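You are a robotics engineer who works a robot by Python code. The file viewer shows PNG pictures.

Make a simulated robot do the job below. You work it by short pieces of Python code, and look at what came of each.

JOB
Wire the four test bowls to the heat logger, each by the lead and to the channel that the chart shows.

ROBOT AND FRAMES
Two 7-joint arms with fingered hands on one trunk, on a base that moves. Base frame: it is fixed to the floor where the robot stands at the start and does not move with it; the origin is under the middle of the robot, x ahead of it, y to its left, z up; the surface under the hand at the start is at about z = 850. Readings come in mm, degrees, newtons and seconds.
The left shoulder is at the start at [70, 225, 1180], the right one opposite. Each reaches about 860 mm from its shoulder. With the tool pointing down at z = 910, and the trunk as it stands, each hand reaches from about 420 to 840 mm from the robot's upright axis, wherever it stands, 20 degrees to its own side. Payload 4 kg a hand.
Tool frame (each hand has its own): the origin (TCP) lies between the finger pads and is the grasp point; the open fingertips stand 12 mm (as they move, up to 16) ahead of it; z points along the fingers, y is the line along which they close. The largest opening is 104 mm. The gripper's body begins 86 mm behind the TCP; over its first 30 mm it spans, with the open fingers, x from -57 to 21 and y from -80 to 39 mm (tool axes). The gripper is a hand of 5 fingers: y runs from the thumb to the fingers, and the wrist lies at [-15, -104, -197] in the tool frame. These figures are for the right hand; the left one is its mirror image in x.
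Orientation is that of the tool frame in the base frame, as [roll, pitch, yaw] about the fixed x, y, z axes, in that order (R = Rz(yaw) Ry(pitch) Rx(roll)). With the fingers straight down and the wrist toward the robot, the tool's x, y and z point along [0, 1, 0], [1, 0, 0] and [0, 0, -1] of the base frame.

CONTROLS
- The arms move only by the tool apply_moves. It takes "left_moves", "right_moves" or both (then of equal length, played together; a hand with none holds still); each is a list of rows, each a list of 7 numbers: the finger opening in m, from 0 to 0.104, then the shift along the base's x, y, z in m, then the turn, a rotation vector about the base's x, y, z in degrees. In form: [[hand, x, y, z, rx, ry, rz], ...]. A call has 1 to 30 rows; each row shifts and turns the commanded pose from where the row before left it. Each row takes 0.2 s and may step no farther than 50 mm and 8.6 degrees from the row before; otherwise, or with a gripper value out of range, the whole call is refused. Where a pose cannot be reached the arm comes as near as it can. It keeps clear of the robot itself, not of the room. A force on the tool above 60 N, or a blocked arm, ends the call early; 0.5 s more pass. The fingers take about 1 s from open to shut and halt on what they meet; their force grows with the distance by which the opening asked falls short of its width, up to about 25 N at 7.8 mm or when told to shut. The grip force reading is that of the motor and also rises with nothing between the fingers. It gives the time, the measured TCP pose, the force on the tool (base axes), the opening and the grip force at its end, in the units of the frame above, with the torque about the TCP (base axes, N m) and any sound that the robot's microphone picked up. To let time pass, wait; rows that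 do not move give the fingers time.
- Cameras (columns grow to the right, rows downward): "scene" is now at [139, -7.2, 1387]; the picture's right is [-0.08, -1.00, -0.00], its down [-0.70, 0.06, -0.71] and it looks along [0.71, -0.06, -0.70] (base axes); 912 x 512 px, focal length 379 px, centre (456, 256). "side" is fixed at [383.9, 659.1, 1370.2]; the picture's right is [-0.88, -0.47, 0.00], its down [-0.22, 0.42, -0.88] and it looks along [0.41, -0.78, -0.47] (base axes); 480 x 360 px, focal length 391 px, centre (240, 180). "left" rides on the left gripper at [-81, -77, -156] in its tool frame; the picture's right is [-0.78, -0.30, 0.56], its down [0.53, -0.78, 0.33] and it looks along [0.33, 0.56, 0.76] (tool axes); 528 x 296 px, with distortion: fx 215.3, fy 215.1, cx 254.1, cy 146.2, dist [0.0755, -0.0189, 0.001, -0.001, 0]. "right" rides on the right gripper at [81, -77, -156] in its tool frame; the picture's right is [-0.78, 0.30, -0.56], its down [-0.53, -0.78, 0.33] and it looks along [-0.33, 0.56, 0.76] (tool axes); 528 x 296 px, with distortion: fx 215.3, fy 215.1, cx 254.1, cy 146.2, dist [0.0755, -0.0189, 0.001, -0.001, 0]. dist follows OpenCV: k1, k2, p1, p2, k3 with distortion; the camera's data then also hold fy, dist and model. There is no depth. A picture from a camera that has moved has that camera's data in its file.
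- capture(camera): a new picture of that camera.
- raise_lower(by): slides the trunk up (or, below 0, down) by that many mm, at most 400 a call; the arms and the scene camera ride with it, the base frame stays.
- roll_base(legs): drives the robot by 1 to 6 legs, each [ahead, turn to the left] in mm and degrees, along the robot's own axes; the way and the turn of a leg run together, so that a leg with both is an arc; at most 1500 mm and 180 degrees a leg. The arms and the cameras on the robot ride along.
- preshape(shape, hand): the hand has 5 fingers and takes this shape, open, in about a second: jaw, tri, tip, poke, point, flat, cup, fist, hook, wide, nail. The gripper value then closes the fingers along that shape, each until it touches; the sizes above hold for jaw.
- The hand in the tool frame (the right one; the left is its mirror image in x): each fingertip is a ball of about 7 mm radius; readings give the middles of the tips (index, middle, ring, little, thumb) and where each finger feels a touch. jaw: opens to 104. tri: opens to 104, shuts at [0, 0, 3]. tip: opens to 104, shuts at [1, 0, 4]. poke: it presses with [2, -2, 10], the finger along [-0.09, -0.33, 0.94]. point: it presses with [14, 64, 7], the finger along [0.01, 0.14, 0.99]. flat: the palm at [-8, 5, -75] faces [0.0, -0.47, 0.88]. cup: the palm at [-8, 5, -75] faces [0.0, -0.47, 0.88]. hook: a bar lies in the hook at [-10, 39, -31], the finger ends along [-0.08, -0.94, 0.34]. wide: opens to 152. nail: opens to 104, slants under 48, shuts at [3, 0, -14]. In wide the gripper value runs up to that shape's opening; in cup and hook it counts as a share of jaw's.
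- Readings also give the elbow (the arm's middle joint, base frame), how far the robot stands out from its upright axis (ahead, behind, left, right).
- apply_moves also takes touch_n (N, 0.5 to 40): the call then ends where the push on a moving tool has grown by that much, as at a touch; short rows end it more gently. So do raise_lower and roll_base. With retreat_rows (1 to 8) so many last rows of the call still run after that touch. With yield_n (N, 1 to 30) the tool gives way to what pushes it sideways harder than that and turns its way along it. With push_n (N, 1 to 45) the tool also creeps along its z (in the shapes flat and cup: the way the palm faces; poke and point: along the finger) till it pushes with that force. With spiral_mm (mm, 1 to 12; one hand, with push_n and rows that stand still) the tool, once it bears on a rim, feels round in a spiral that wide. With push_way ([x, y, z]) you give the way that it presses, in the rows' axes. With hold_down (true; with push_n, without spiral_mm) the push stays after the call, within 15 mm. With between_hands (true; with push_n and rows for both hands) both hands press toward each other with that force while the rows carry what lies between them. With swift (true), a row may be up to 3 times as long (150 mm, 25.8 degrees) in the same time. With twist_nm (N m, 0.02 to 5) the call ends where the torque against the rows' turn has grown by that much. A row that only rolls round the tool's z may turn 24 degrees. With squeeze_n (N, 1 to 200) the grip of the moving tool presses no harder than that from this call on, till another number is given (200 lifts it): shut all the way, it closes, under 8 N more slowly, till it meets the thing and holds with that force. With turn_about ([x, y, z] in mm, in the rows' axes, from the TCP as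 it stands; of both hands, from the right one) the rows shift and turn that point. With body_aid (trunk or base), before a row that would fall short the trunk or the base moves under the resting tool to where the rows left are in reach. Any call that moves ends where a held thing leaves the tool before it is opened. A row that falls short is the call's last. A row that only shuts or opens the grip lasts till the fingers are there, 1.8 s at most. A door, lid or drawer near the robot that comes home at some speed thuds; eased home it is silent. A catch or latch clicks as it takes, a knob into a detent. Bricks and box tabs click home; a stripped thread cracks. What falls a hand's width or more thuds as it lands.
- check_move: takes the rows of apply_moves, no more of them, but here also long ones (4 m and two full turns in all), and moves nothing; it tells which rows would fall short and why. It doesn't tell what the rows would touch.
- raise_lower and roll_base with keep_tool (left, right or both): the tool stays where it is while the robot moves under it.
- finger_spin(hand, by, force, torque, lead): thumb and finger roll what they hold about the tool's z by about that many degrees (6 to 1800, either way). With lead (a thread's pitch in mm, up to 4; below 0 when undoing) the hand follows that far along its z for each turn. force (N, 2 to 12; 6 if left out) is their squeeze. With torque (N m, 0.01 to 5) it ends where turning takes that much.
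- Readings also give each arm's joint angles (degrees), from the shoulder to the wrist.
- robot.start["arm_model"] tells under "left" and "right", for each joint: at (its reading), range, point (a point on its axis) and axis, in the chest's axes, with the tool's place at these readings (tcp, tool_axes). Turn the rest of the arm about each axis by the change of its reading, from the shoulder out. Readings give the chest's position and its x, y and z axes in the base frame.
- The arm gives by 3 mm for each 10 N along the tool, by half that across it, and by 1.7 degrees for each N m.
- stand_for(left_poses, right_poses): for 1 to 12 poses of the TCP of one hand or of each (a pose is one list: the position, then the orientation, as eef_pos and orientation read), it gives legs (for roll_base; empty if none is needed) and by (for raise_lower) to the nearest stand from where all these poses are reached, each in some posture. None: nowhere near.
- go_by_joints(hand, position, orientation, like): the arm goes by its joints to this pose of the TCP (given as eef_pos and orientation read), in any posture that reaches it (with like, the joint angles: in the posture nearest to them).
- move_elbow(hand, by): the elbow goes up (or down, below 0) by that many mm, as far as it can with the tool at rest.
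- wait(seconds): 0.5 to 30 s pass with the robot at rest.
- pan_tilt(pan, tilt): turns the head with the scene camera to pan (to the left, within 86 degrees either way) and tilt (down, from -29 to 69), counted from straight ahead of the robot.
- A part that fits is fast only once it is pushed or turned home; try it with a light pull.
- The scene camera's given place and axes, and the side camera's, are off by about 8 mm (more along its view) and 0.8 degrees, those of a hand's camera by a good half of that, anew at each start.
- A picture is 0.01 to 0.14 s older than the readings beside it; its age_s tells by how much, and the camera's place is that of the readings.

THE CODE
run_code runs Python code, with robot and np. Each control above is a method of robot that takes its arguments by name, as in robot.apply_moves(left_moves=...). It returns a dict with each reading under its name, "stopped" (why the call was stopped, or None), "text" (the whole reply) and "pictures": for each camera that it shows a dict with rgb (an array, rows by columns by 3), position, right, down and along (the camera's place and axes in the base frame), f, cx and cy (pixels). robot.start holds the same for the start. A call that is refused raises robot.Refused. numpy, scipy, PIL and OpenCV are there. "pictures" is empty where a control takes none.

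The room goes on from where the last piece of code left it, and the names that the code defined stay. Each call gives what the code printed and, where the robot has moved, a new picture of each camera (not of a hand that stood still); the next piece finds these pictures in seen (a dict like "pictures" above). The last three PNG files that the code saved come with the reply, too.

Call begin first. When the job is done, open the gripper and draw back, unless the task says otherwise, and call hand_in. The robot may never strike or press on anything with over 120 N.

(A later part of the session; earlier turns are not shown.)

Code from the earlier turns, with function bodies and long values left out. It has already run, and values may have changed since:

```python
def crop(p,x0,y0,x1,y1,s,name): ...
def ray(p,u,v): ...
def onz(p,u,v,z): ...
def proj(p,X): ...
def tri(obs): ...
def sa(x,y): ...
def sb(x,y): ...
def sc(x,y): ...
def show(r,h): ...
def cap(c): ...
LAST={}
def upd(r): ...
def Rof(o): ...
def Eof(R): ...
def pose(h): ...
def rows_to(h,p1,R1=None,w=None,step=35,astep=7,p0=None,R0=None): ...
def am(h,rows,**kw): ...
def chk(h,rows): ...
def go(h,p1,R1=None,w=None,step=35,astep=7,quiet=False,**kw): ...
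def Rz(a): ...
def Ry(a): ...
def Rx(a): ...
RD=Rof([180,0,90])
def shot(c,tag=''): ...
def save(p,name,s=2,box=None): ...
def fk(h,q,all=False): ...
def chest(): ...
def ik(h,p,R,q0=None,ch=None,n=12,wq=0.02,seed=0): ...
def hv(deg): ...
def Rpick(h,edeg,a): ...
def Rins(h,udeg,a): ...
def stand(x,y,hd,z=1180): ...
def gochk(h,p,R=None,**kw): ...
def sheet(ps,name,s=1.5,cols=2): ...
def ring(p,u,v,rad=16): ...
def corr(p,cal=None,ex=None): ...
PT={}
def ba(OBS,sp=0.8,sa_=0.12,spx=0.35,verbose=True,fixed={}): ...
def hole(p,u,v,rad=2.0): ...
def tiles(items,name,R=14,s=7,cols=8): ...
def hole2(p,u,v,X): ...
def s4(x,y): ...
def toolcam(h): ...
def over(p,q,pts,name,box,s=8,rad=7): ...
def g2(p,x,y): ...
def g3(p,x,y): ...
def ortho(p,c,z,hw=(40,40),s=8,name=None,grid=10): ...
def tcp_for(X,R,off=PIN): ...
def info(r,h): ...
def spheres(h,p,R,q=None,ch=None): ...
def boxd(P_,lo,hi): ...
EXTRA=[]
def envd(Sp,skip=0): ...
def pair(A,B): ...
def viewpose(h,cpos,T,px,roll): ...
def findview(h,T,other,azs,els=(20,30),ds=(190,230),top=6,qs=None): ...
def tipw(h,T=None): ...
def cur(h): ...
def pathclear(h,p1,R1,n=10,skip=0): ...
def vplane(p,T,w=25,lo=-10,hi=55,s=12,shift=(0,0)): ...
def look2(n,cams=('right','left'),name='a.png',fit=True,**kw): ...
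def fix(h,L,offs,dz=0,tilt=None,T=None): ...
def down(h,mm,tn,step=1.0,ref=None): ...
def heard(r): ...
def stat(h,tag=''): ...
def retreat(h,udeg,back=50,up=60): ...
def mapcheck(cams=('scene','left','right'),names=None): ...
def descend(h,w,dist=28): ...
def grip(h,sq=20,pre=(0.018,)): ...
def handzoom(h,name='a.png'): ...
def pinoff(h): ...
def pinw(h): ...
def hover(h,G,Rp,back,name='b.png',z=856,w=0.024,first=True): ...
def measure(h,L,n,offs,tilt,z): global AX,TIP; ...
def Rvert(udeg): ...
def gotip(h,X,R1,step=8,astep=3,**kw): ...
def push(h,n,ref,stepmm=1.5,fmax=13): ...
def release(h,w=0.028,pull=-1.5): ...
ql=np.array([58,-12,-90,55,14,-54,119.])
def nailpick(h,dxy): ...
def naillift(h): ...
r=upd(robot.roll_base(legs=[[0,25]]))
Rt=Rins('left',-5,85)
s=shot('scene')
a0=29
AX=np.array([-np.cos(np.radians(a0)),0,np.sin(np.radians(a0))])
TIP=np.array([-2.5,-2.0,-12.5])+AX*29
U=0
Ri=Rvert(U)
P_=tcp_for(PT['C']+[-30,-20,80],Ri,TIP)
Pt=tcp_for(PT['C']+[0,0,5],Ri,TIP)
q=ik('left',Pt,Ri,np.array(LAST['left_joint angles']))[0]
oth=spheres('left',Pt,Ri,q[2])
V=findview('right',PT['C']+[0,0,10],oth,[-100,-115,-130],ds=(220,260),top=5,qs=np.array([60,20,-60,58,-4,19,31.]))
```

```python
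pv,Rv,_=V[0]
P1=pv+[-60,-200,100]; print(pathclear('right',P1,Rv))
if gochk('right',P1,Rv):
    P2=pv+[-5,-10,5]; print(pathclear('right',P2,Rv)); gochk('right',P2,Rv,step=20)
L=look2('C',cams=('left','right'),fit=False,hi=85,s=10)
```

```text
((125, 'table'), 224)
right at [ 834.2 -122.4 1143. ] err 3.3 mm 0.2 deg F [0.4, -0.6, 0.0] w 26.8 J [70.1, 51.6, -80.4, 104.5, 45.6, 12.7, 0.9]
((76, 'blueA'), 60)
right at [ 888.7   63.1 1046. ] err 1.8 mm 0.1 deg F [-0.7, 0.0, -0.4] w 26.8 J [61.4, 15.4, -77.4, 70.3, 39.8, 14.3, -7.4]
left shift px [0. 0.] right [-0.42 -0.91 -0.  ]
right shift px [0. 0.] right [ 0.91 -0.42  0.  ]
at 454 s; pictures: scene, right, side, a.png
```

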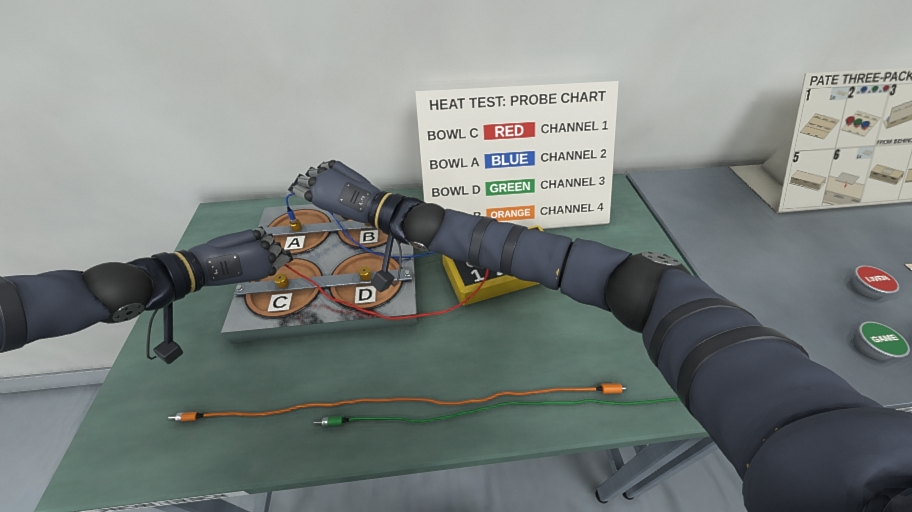

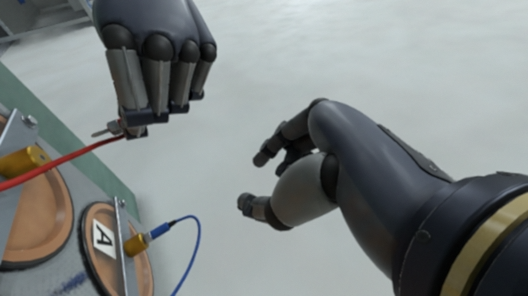

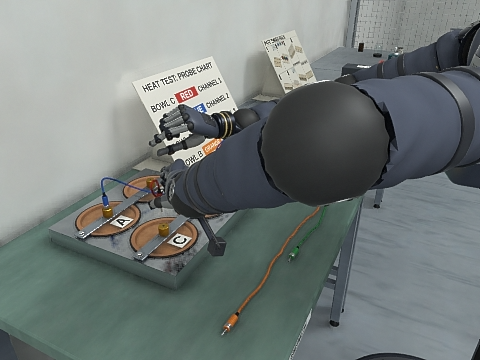

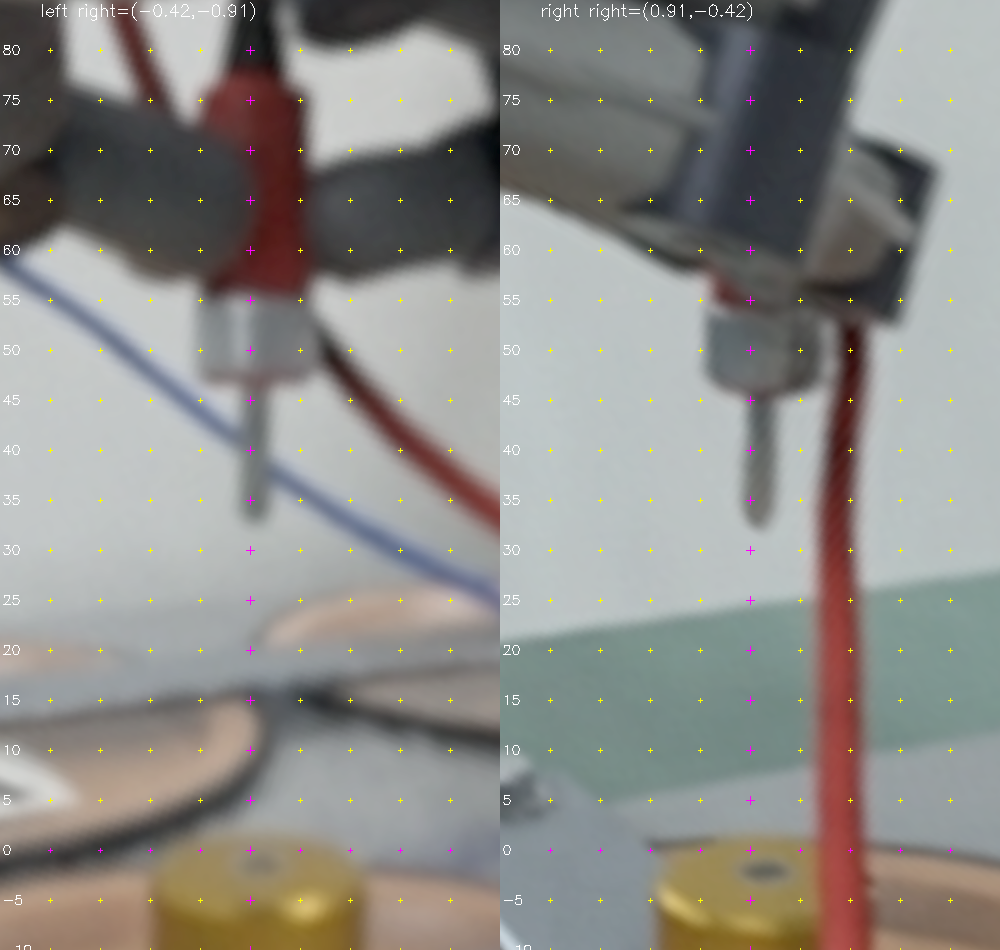

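```python
fix('left',L,{'left':-0.5,'right':-0.6},tilt={'left':0.5,'right':1.0})
r=am('left',[[0,0,0,-0.006,0,0,0]]*5,touch_n=3)
L=look2('C',cams=('left','right'),fit=False,hi=45); print(LAST.get('left_touch'))
```

```text
shift [ 0.34 -0.71] turn [-0.874558633759854, -0.6993868789878416, -0.0]
left shift px [0. 0.] right [-0.42 -0.91 -0.  ]
right shift px [0. 0.] right [ 0.91 -0.42  0.  ]
[[-3.7, 3.3, -12.2], None, None, None, [-1.9, -6.7, -12.4]]
at 457 s; pictures: scene, left, side, a.png
```

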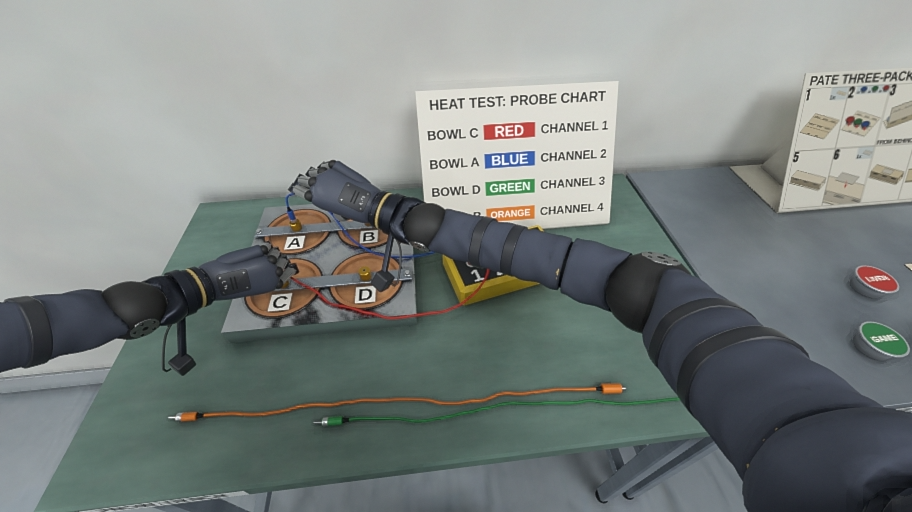

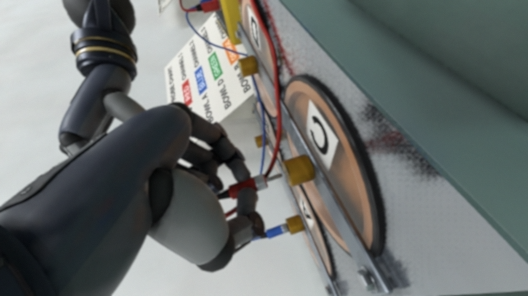

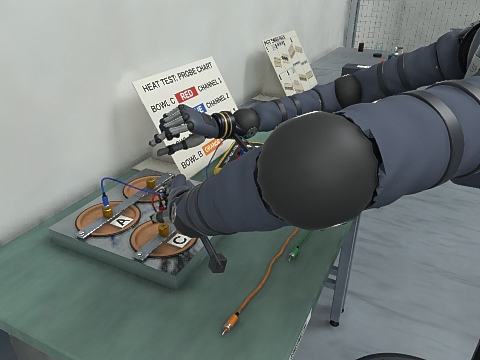

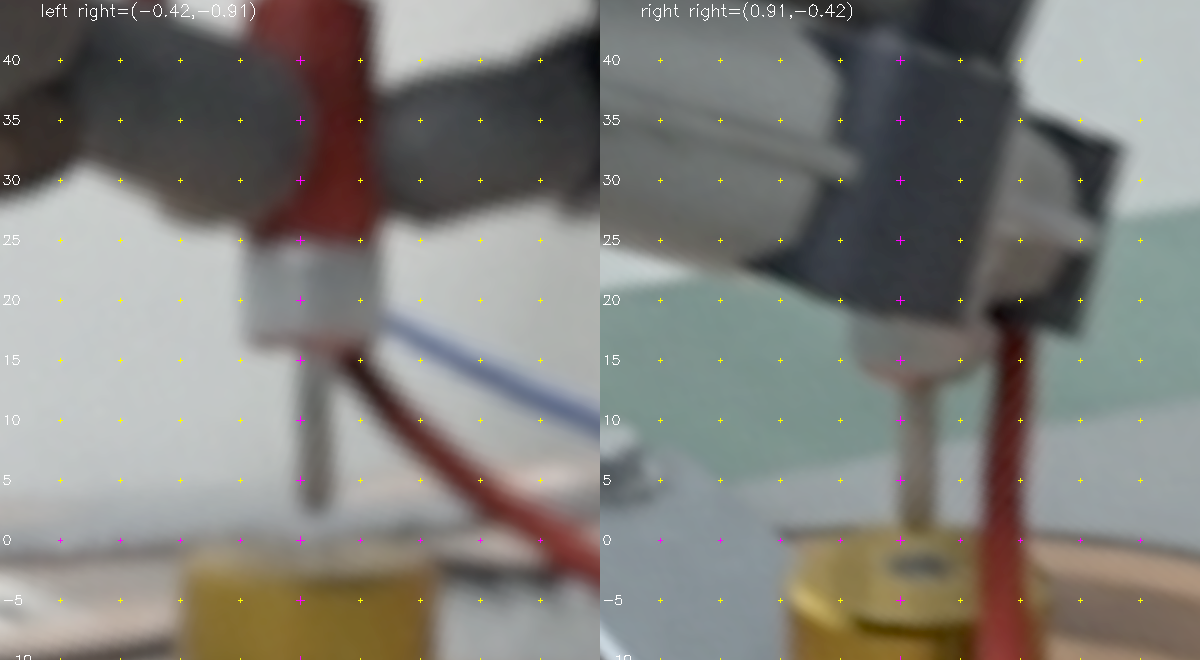

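```python
fix('left',L,{'left':0.3,'right':0})
r=down('left',13,3,ref='C')
push('left',4,'C')
L=look2('C',cams=('left','right'),fit=False,hi=45)
```

```text
shift [0.12 0.27] turn [0, 0, 0]
STOP stopped in row 11 (left hand): the force on the tool changed by as much as was asked; the commanded pose now lies on the row's line, as far along as the tool got
tip [-0.47  0.66 -4.91] F [0.21, -0.84, 0.2] M [0.02, -0.01, 0.02] w 3.9 8.9 touch [[-4.3, 3.6, -11.2], None, None, None, [-1.0, -7.3, -12.3]] []
tip [-1.2  0.8 -4.9] F [0.58, -1.4, 2.11] w 3.3 16.1 [[-4.3, 4.4, -9.2], [-1.9, -7.5, -10.4]] []
tip [-1.1  1.  -7.1] F [0.22, 0.04, 1.8] w 4.1 9.7 [[-2.4, 3.7, -9.1], [-2.0, -6.6, -10.9]] []
tip [-0.6 -1.5 -6.3] F [0.73, -0.57, 2.12] w 4.1 16.5 [[-7.7, 4.2, -9.2], [-4.8, -7.6, -10.7]] []
tip [-0.2  0.6 -9. ] F [0.0, 0.08, 2.71] w 4.3 20.3 [[-3.6, 4.5, -9.5], [-1.9, -6.8, -11.0]] []
left shift px [0. 0.] right [-0.43 -0.91 -0.  ]
right shift px [0. 0.] right [ 0.91 -0.42  0.  ]
at 467 s; pictures: scene, left, side, a.png
```

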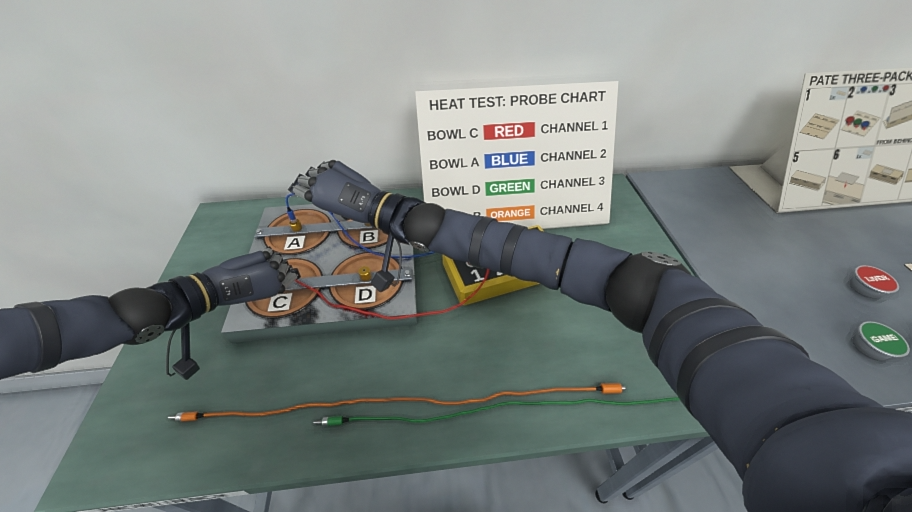

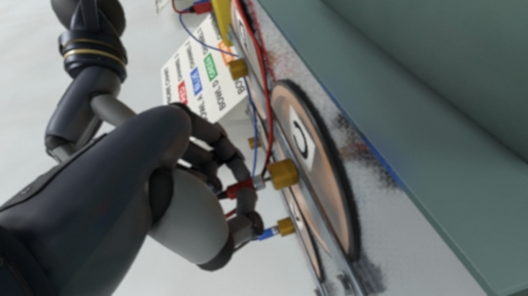

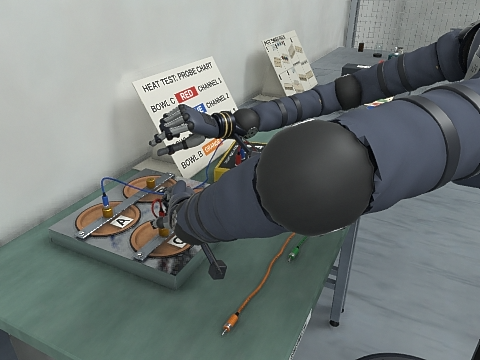

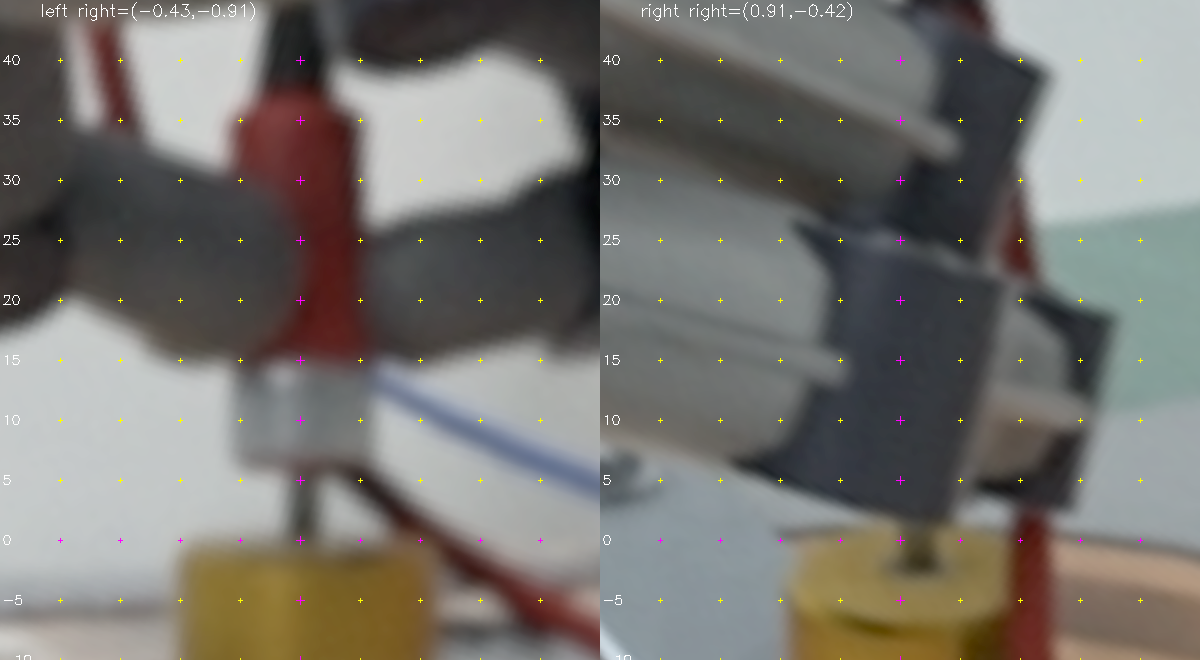

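```python
push('left',10,'C')
L=look2('C',cams=('left','right'),fit=False,hi=45)
```

```text
tip [ 0.2  0.5 -9.2] F [0.01, 0.38, 4.92] w 4.4 19.7 [[-2.5, 4.4, -9.4], [-2.6, -7.1, -10.5]] []
tip [-0.9 -0.8 -9.2] F [0.27, 0.71, 7.55] w 4.3 20.2 [[-2.7, 4.7, -8.9], [-2.9, -7.3, -10.2]] []
tip [  0.1  -0.  -10. ] F [-0.49, 1.0, 8.71] w 4.4 19.8 [[-2.7, 3.8, -10.2], [-2.7, -7.1, -10.6]] []
tip [  0.2  -0.  -10.1] F [-0.49, 0.71, 9.25] w 4.4 19.8 [[-2.6, 3.9, -10.3], [-2.8, -6.6, -10.1]] []
tip [ -0.1   0.3 -12.8] F [-1.15, 1.13, 8.16] w 4.5 20.1 [[-2.6, 4.8, -10.2], [-3.3, -7.1, -11.4]] []
tip [ -0.3   1.2 -14.3] F [-0.46, -0.81, 8.17] w 4.5 19.6 [[-3.2, 4.5, -10.1], [-3.2, -7.2, -10.7]] ['heard: snap']
left shift px [0. 0.] right [-0.43 -0.9  -0.  ]
right shift px [0. 0.] right [ 0.91 -0.42  0.  ]
at 474 s; pictures: scene, left, side, a.png
```

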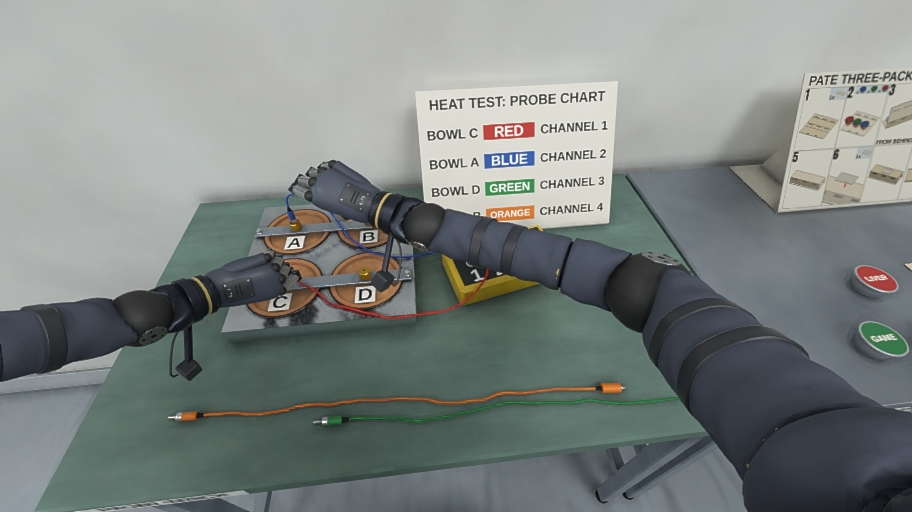

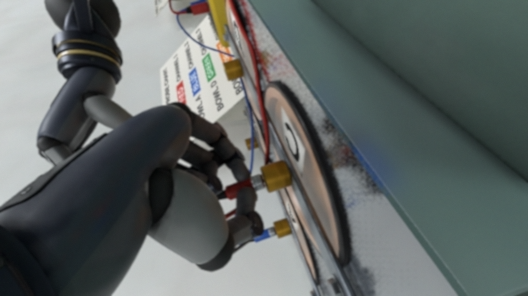

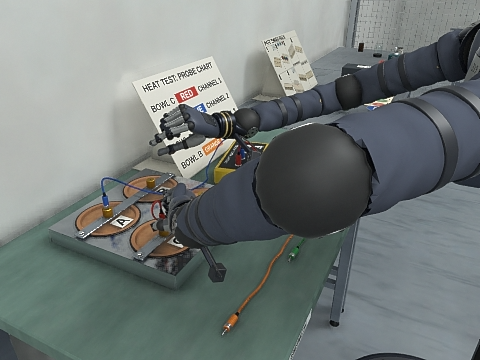

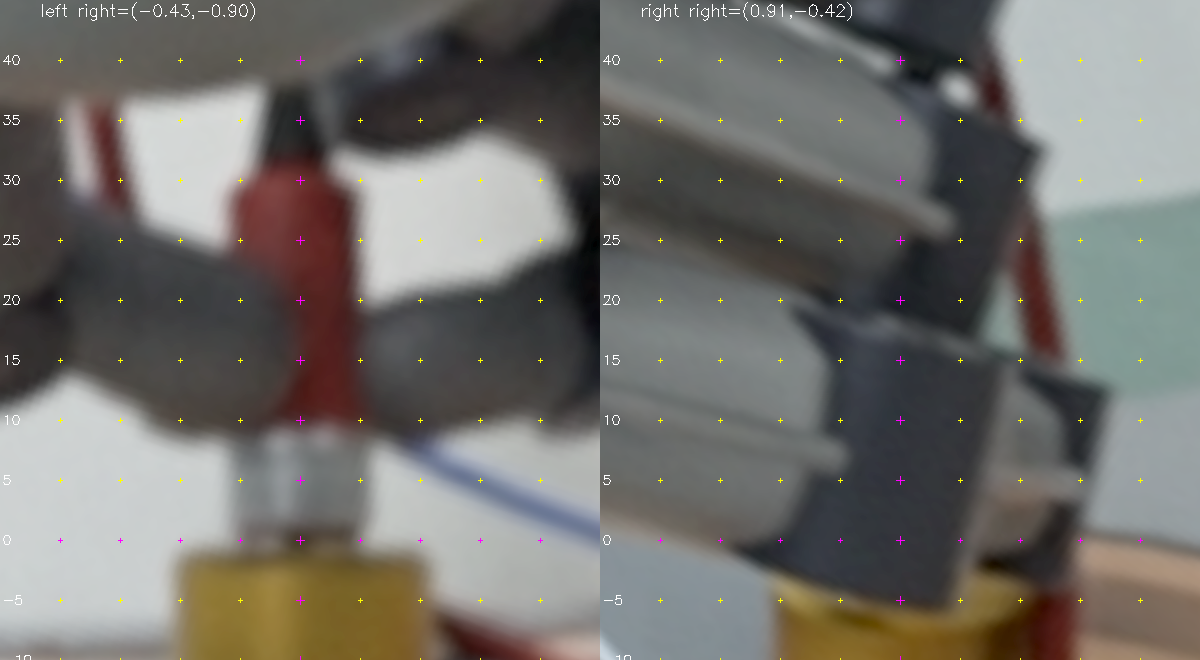

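```python
push('left',1,'C')
release('left')
retreat('left',0,up=90)
L=look2('C',cams=('left','right'),fit=False,hi=55)
```

```text
tip [ -0.6  -0.5 -15.3] F [-0.44, 1.49, 11.17] w 4.5 20.0 [[-2.9, 4.9, -10.2], [-2.7, -6.8, -11.3]] []
z 924.4 F [-0.72, -0.56, 5.94] []
z 926.1 F [-0.49, -0.58, 1.02] []
z 925.0 F [-0.18, -0.66, 0.44] []
z 924.8 F [-0.96, -0.73, -2.34] []
[] pos [839.7, 139.8, 926.3] F [-0.14, 0.0, 0.2] w 26.2 0.0 touch None []
left at [ 780.7  139.  1039. ] err 2.6 mm 0.2 deg F [0.1, -0.2, 1.0] w 26.2 J [108.4, 67.6, -130.4, 114.9, 72.9, 2.4, -58.3]
left shift px [0. 0.] right [-0.32 -0.95 -0.  ]
right shift px [0. 0.] right [ 0.91 -0.42  0.  ]
at 486 s; pictures: scene, left, side, a.png
```

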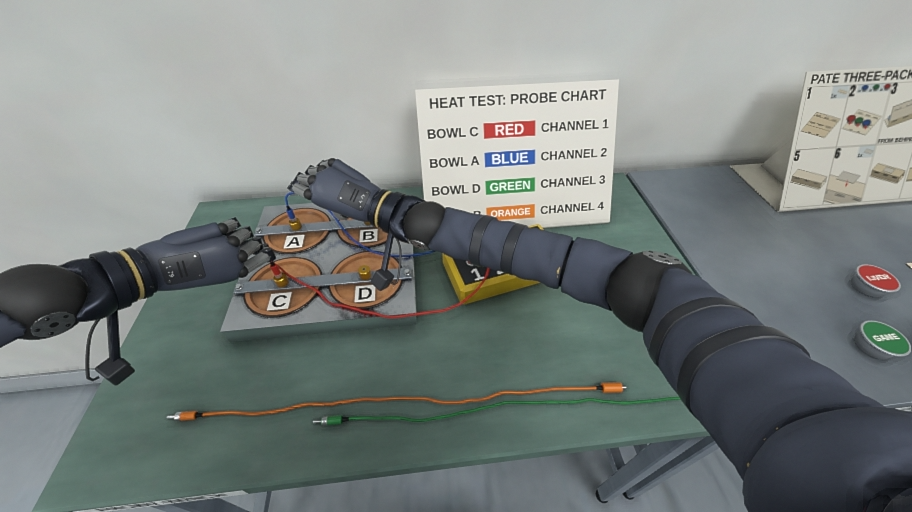

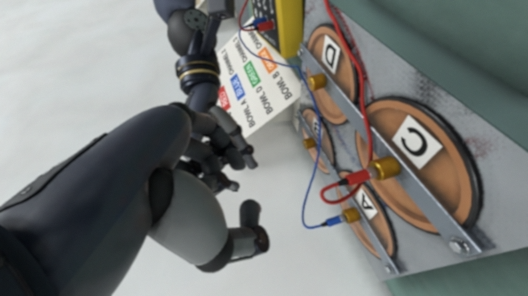

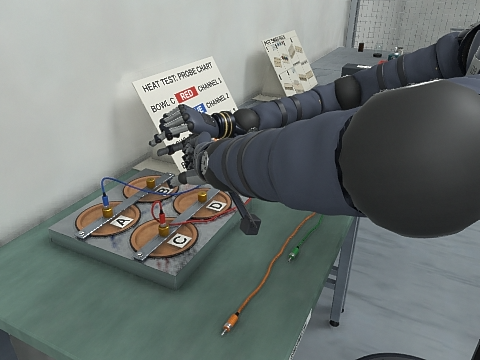

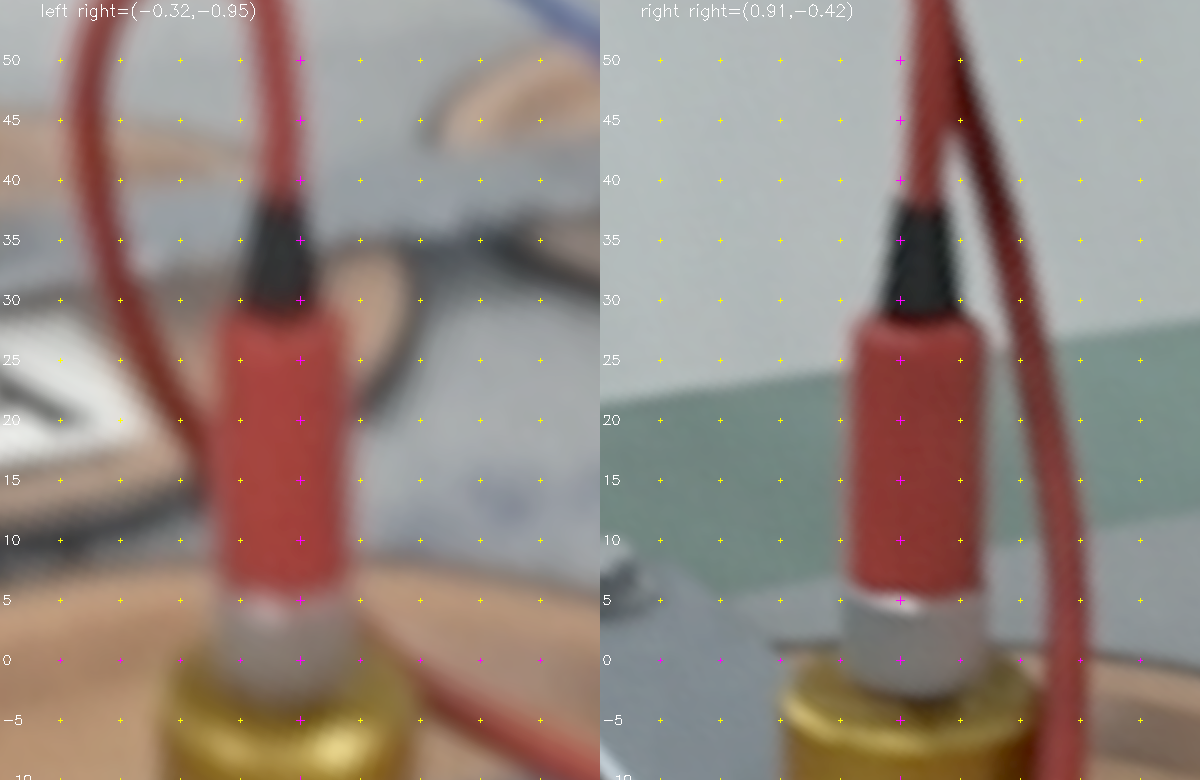

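```python
EXTRA[:]=[('blueA',[965,60,0],[1040,160,1000]),('blueA2',[900,-20,0],[1020,60,950]),('redC',[810,110,0],[860,175,990]),('plugs12',[770,-275,0],[910,-180,985])]
go('right',P1,Rv); go('right',[760,-500,1110],RD)
go('left',[740,140,1130],RD)
r=upd(robot.preshape(shape='tip',hand='left')); am('left',[[0.028,0,0,0,0,0,0]])
Rp=Rpick('left',-90,40); G=np.array([575,-633,858]); Pt=tcp_for(G,Rp,pinoff('left'))
for x,y,hd,z in [(229,-130,-35,1240),(229,-130,-45,1240),(229,-130,-55,1240)]:
    ch=stand(x,y,hd,z); q=ik('left',Pt,Rp,ql,ch)[0]; print(x,y,hd,z,q,envd(spheres('left',Pt,Rp,q[2],ch),5))
r=upd(robot.roll_base(legs=[[0,-50]])); print(r['stopped'],r['robot x, y, heading'],r['left_eef_pos'],r['right_eef_pos'])
s=shot('scene'); ortho(s,(620,-480),857,(110,220),s=3,grid=20,name='b.png')
```

```text
right at [ 832.4 -123.6 1142.3] err 2.3 mm 0.2 deg F [-0.5, -0.6, -0.6] w 26.8 J [68.9, 51.6, -78.5, 104.8, 42.1, 11.7, 4.1]
right at [ 759.8 -500.  1109.3] err 0.7 mm 0.1 deg F [-0.3, -0.2, 0.6] w 26.8 J [45.3, 82.3, -30.0, 114.1, 70.8, -75.5, 34.1]
left at [ 739.8  140.6 1132. ] err 2.1 mm 0.4 deg F [1.0, 0.2, 0.3] w 26.2 J [83.9, 56.3, -66.0, 116.1, 66.0, -85.6, 51.1]
229 -130 -35 1240 (np.float64(0.0), 10, array([ 43., -13., -73.,  65., -12., -71., 127.]), array([ 540., -190., 1012.])) (28, 'table')
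229 -130 -45 1240 (np.float64(0.0), 19, array([ 37.,  -4., -64.,  76., -17., -76., 125.]), array([ 555., -194.,  985.])) (28, 'table')
229 -130 -55 1240 (np.float64(0.0), 30, array([ 35.,   7., -60.,  86., -17., -82., 128.]), array([ 585., -205.,  975.])) (28, 'table')
None [230.9, -129.0, -44.4] [763.9, -345.4, 1131.9] [289.7, -774.0, 1107.6]
at 502 s; pictures: scene, right, left, side, b.png
```

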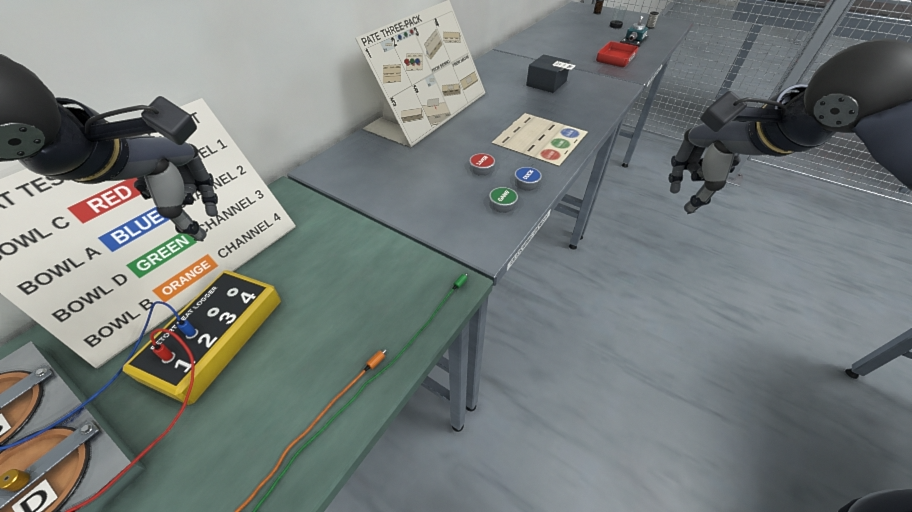

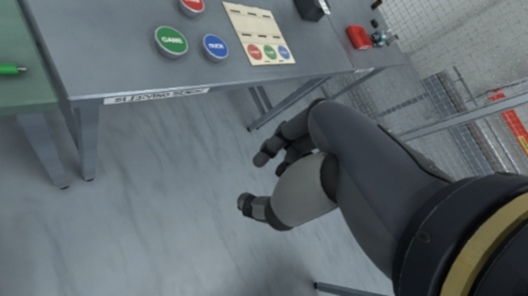

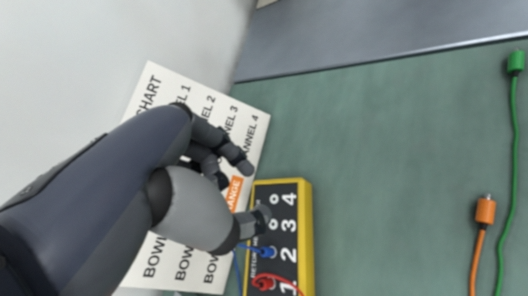

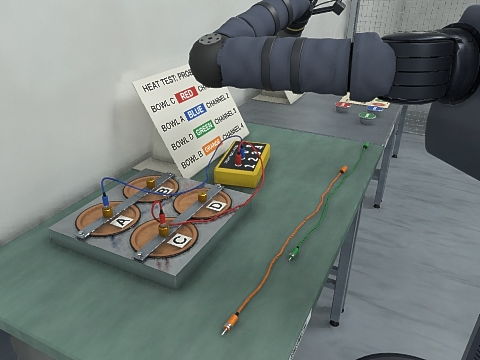

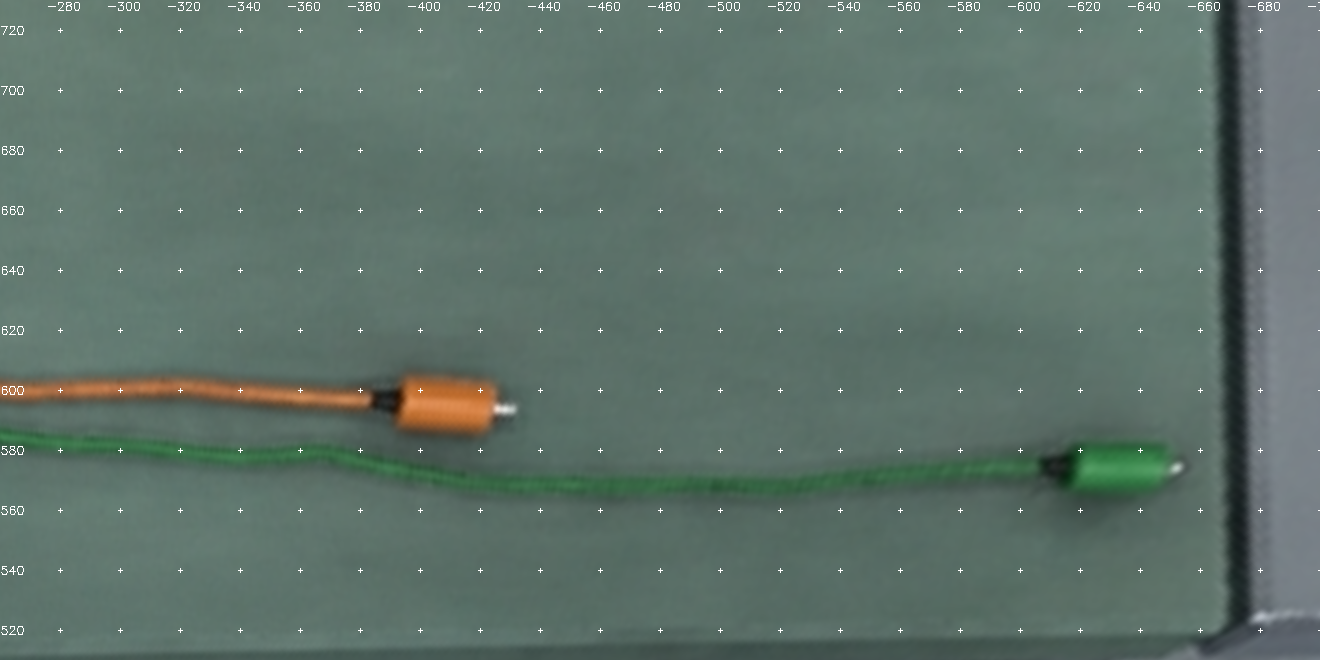

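```python
G=np.array([574.5,-632,858]); Rp=Rpick('left',-90,40)
P1=tcp_for(G+[20,50,170],Rp,pinoff('left')); print(pathclear('left',P1,Rp))
if gochk('left',P1,Rp,w=0.028): hover('left',G,Rp,hv(-90),z=857.3,w=0.028)
```

```text
((90, 'plugs12'), 187)
left at [ 595.6 -580.8 1029.3] err 2.1 mm 0.4 deg F [0.2, 0.7, 0.1] w 30.2 J [64.6, 9.9, -75.8, 101.9, 14.1, -98.2, 133.6]
left at [ 573.4 -614.2  933.2] err 2.9 mm 0.2 deg F [-0.4, -0.4, 0.5] w 30.2 J [58.7, 3.6, -83.9, 87.7, 6.3, -87.7, 139.9]
left at [ 575.2 -629.1  882.9] err 1.8 mm 0.4 deg F [-0.4, -0.6, -0.4] w 30.2 J [55.5, 0.6, -86.2, 78.1, 3.0, -81.2, 142.6]
pinch [ 575.62 -631.48  880.82] elbow [619.7, -220.6, 1055.1]
at 507 s; pictures: scene, left, side, b.png
```

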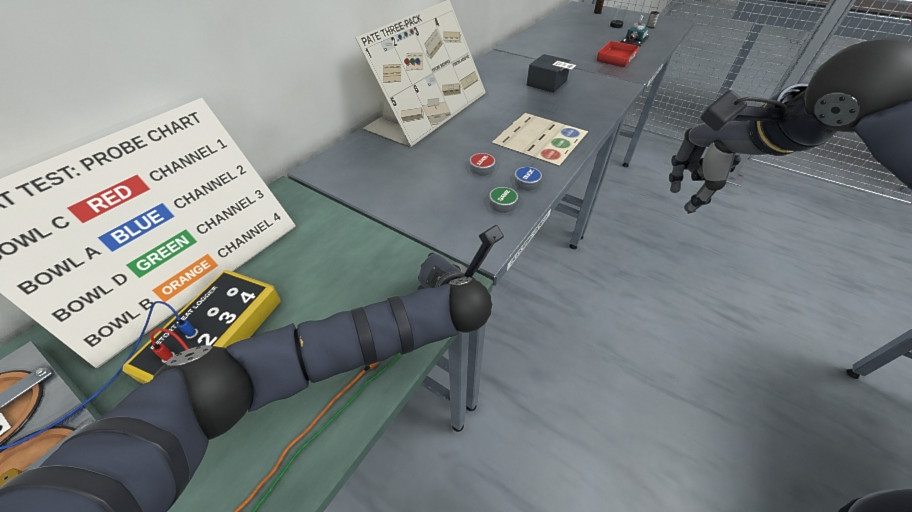

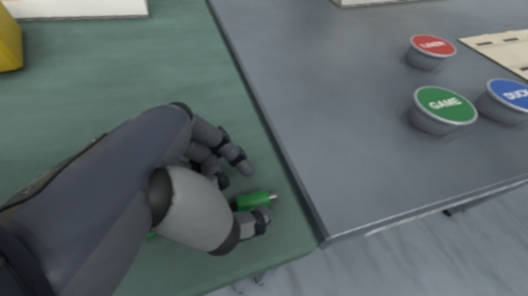

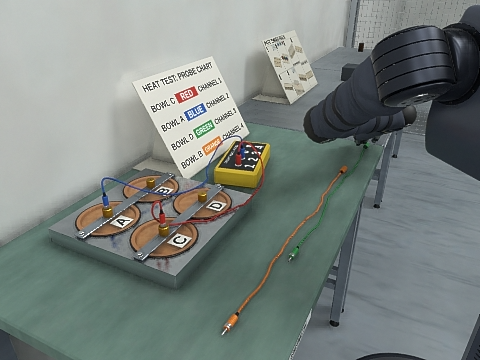

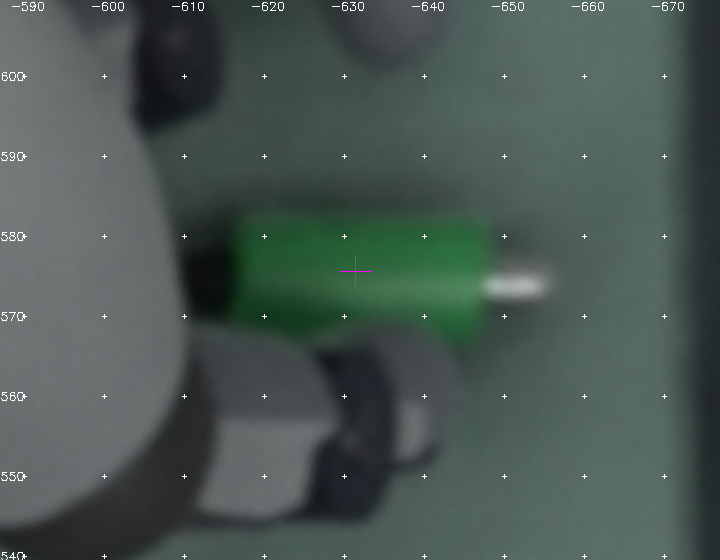

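```python
am('left',[[0.028,-0.001,0,0,0,0,0]])
descend('left',0.028,26)
grip('left',20,pre=(0.020,0.016)); handzoom('left')
```

```text
STOP stopped in row 10 (left hand): the force on the tool changed by as much as was asked; the commanded pose now lies on the row's line, as far along as the tool got
pinch at [ 572.72 -630.78  858.32] touch [[0.0, 6.8, 3.2], None, None, None, [0.1, -6.8, 3.8]] F [-0.6, -0.8, -0.5]
w 19.2 5.3 touch [[0.0, 6.8, 3.8], None, None, None, [0.0, -7.2, 3.2]] F [0.3, 0.3, -0.1] []
w 14.8 8.9 touch [[-0.4, 6.1, 4.1], None, None, None, [0.2, -7.2, 2.9]] F [0.2, 0.7, -0.2] []
at 513 s; pictures: scene, left, side, a.png
```

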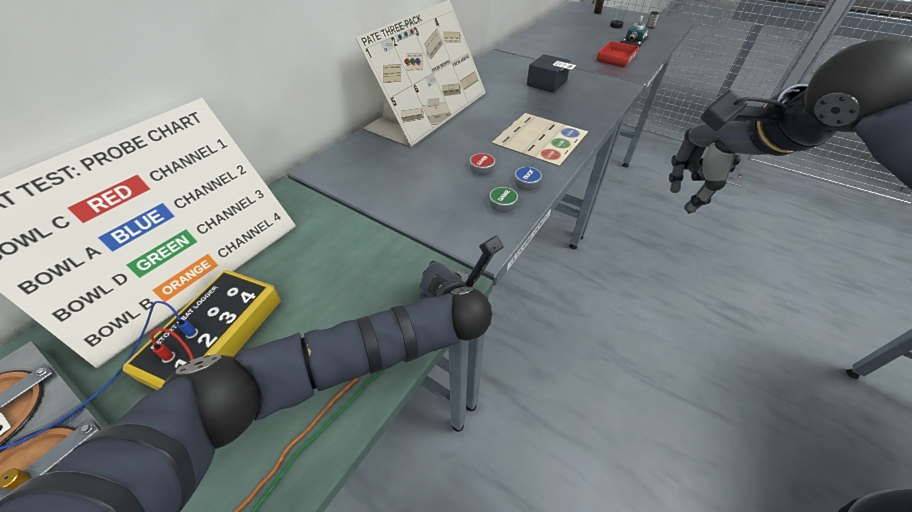

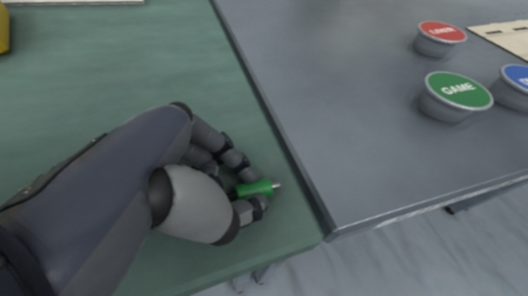

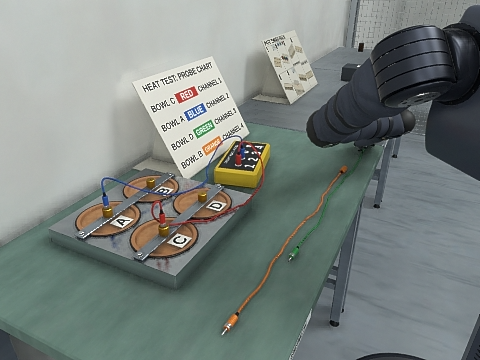

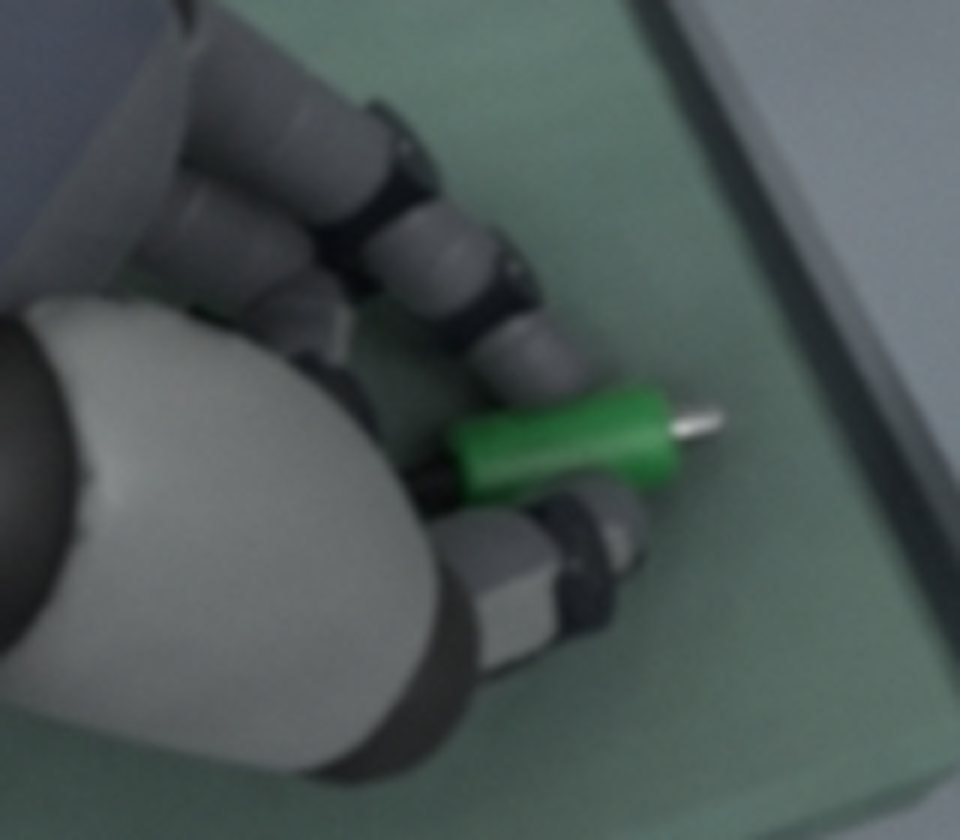

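```python
r=am('left',[[0.0,0,0,0,0,0,0]]*4,squeeze_n=20); stat('left')
r=am('left',[[0.0,0,0,0.005,0,0,0]]*3); stat('left')
r=am('left',[[0.0,0,0.004,0.012,0,0,0]]*4); stat('left'); handzoom('left')
```

```text
pos [574.4, -629.3, 861.6] F [0.52, 0.54, 1.87] w 14.8 8.6 touch [[-1.2, 6.9, 3.8], None, None, None, [0.2, -7.1, 3.2]] []
 pos [574.7, -629.9, 877.1] F [0.15, 0.3, 0.08] w 14.5 8.8 touch [[-0.7, 7.5, 3.8], None, None, None, [0.0, -7.4, 3.2]] []
 pos [572.3, -613.3, 925.2] F [0.19, -0.02, -0.13] w 14.5 9.8 touch [[-1.6, 7.4, 4.0], None, None, None, [0.3, -7.0, 3.6]] []
at 518 s; pictures: scene, left, side, a.png
```

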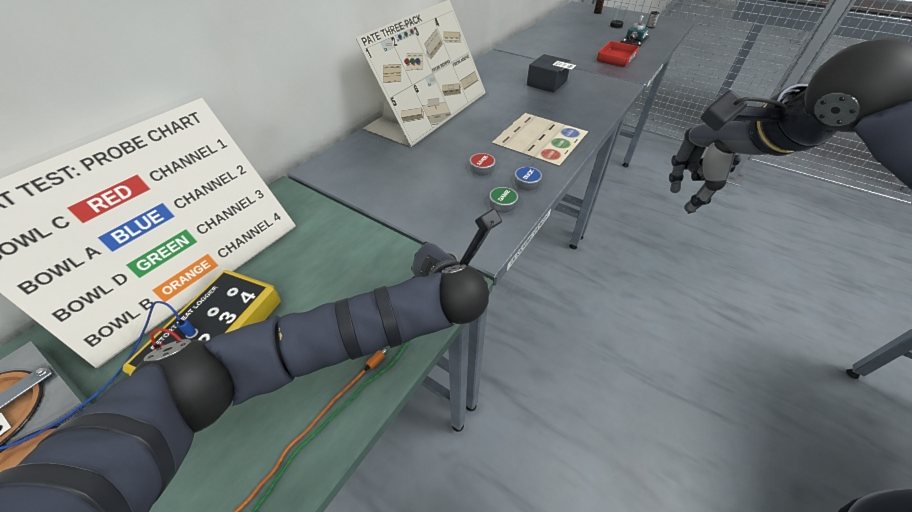

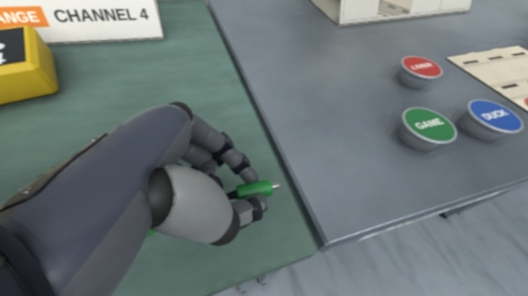

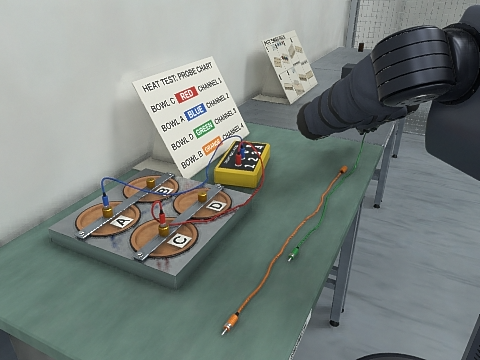

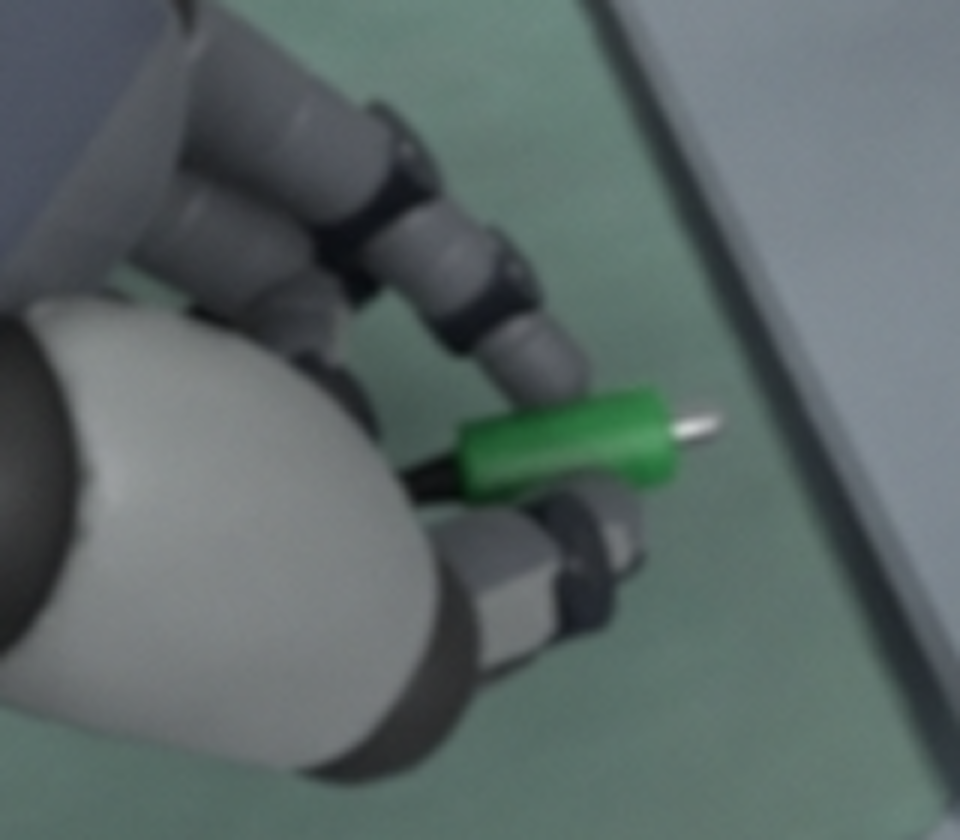

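```python
gochk('left',[590,-560,1040],Rp,step=18)
r=upd(robot.roll_base(legs=[[0,28]])); print(r['stopped'],r['robot x, y, heading'],r['left_eef_pos'],r['right_eef_pos'],r.get('left_touch'))
AX=np.array([-np.cos(np.radians(40)),0,np.sin(np.radians(40))]); TIP=np.array([0.5,0,4.5])+AX*24
U=52; Ri=Rvert(U)
P_=tcp_for(PT['ch3']+[-60,-40,100],Ri,TIP); print(pathclear('left',P_,Ri),chk('left',rows_to('left',P_,Ri))['text'])
Pt=tcp_for(PT['ch3']+[0,0,-9],Ri,TIP); q=ik('left',Pt,Ri,np.array([80,10,-100,80,20,-70,40.]))[0]; oth=spheres('left',Pt,Ri,q[2]); print(q)
```

```text
left at [ 591.2 -560.3 1039.8] err 1.3 mm 0.3 deg F [0.6, 0.5, 0.2] w 14.5 J [64.2, 11.7, -75.0, 107.4, 13.9, -101.7, 133.7]
None [230.8, -128.5, -16.3] [751.4, -338.4, 1037.9] [584.7, -670.2, 1107.8] [[0.0, 6.4, 4.6], None, None, None, [0.2, -6.9, 2.5]]
((57, 'plugs12'), 142) every row is in reach
left fingertips at the last pose, as now bent (base frame): [[814.0, -351.0, 1023.0], [778.0, -376.0, 1070.0], [780.0, -370.0, 1087.0], [780.0, -366.0, 1100.0], [795.0, -337.0, 1024.0]]
(np.float64(0.0), 20, array([ 61.,  -3., -81.,  62.,   1., -86.,  30.]), array([ 627.,  -50., 1088.]))
at 522 s; pictures: scene, right, left, side
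```

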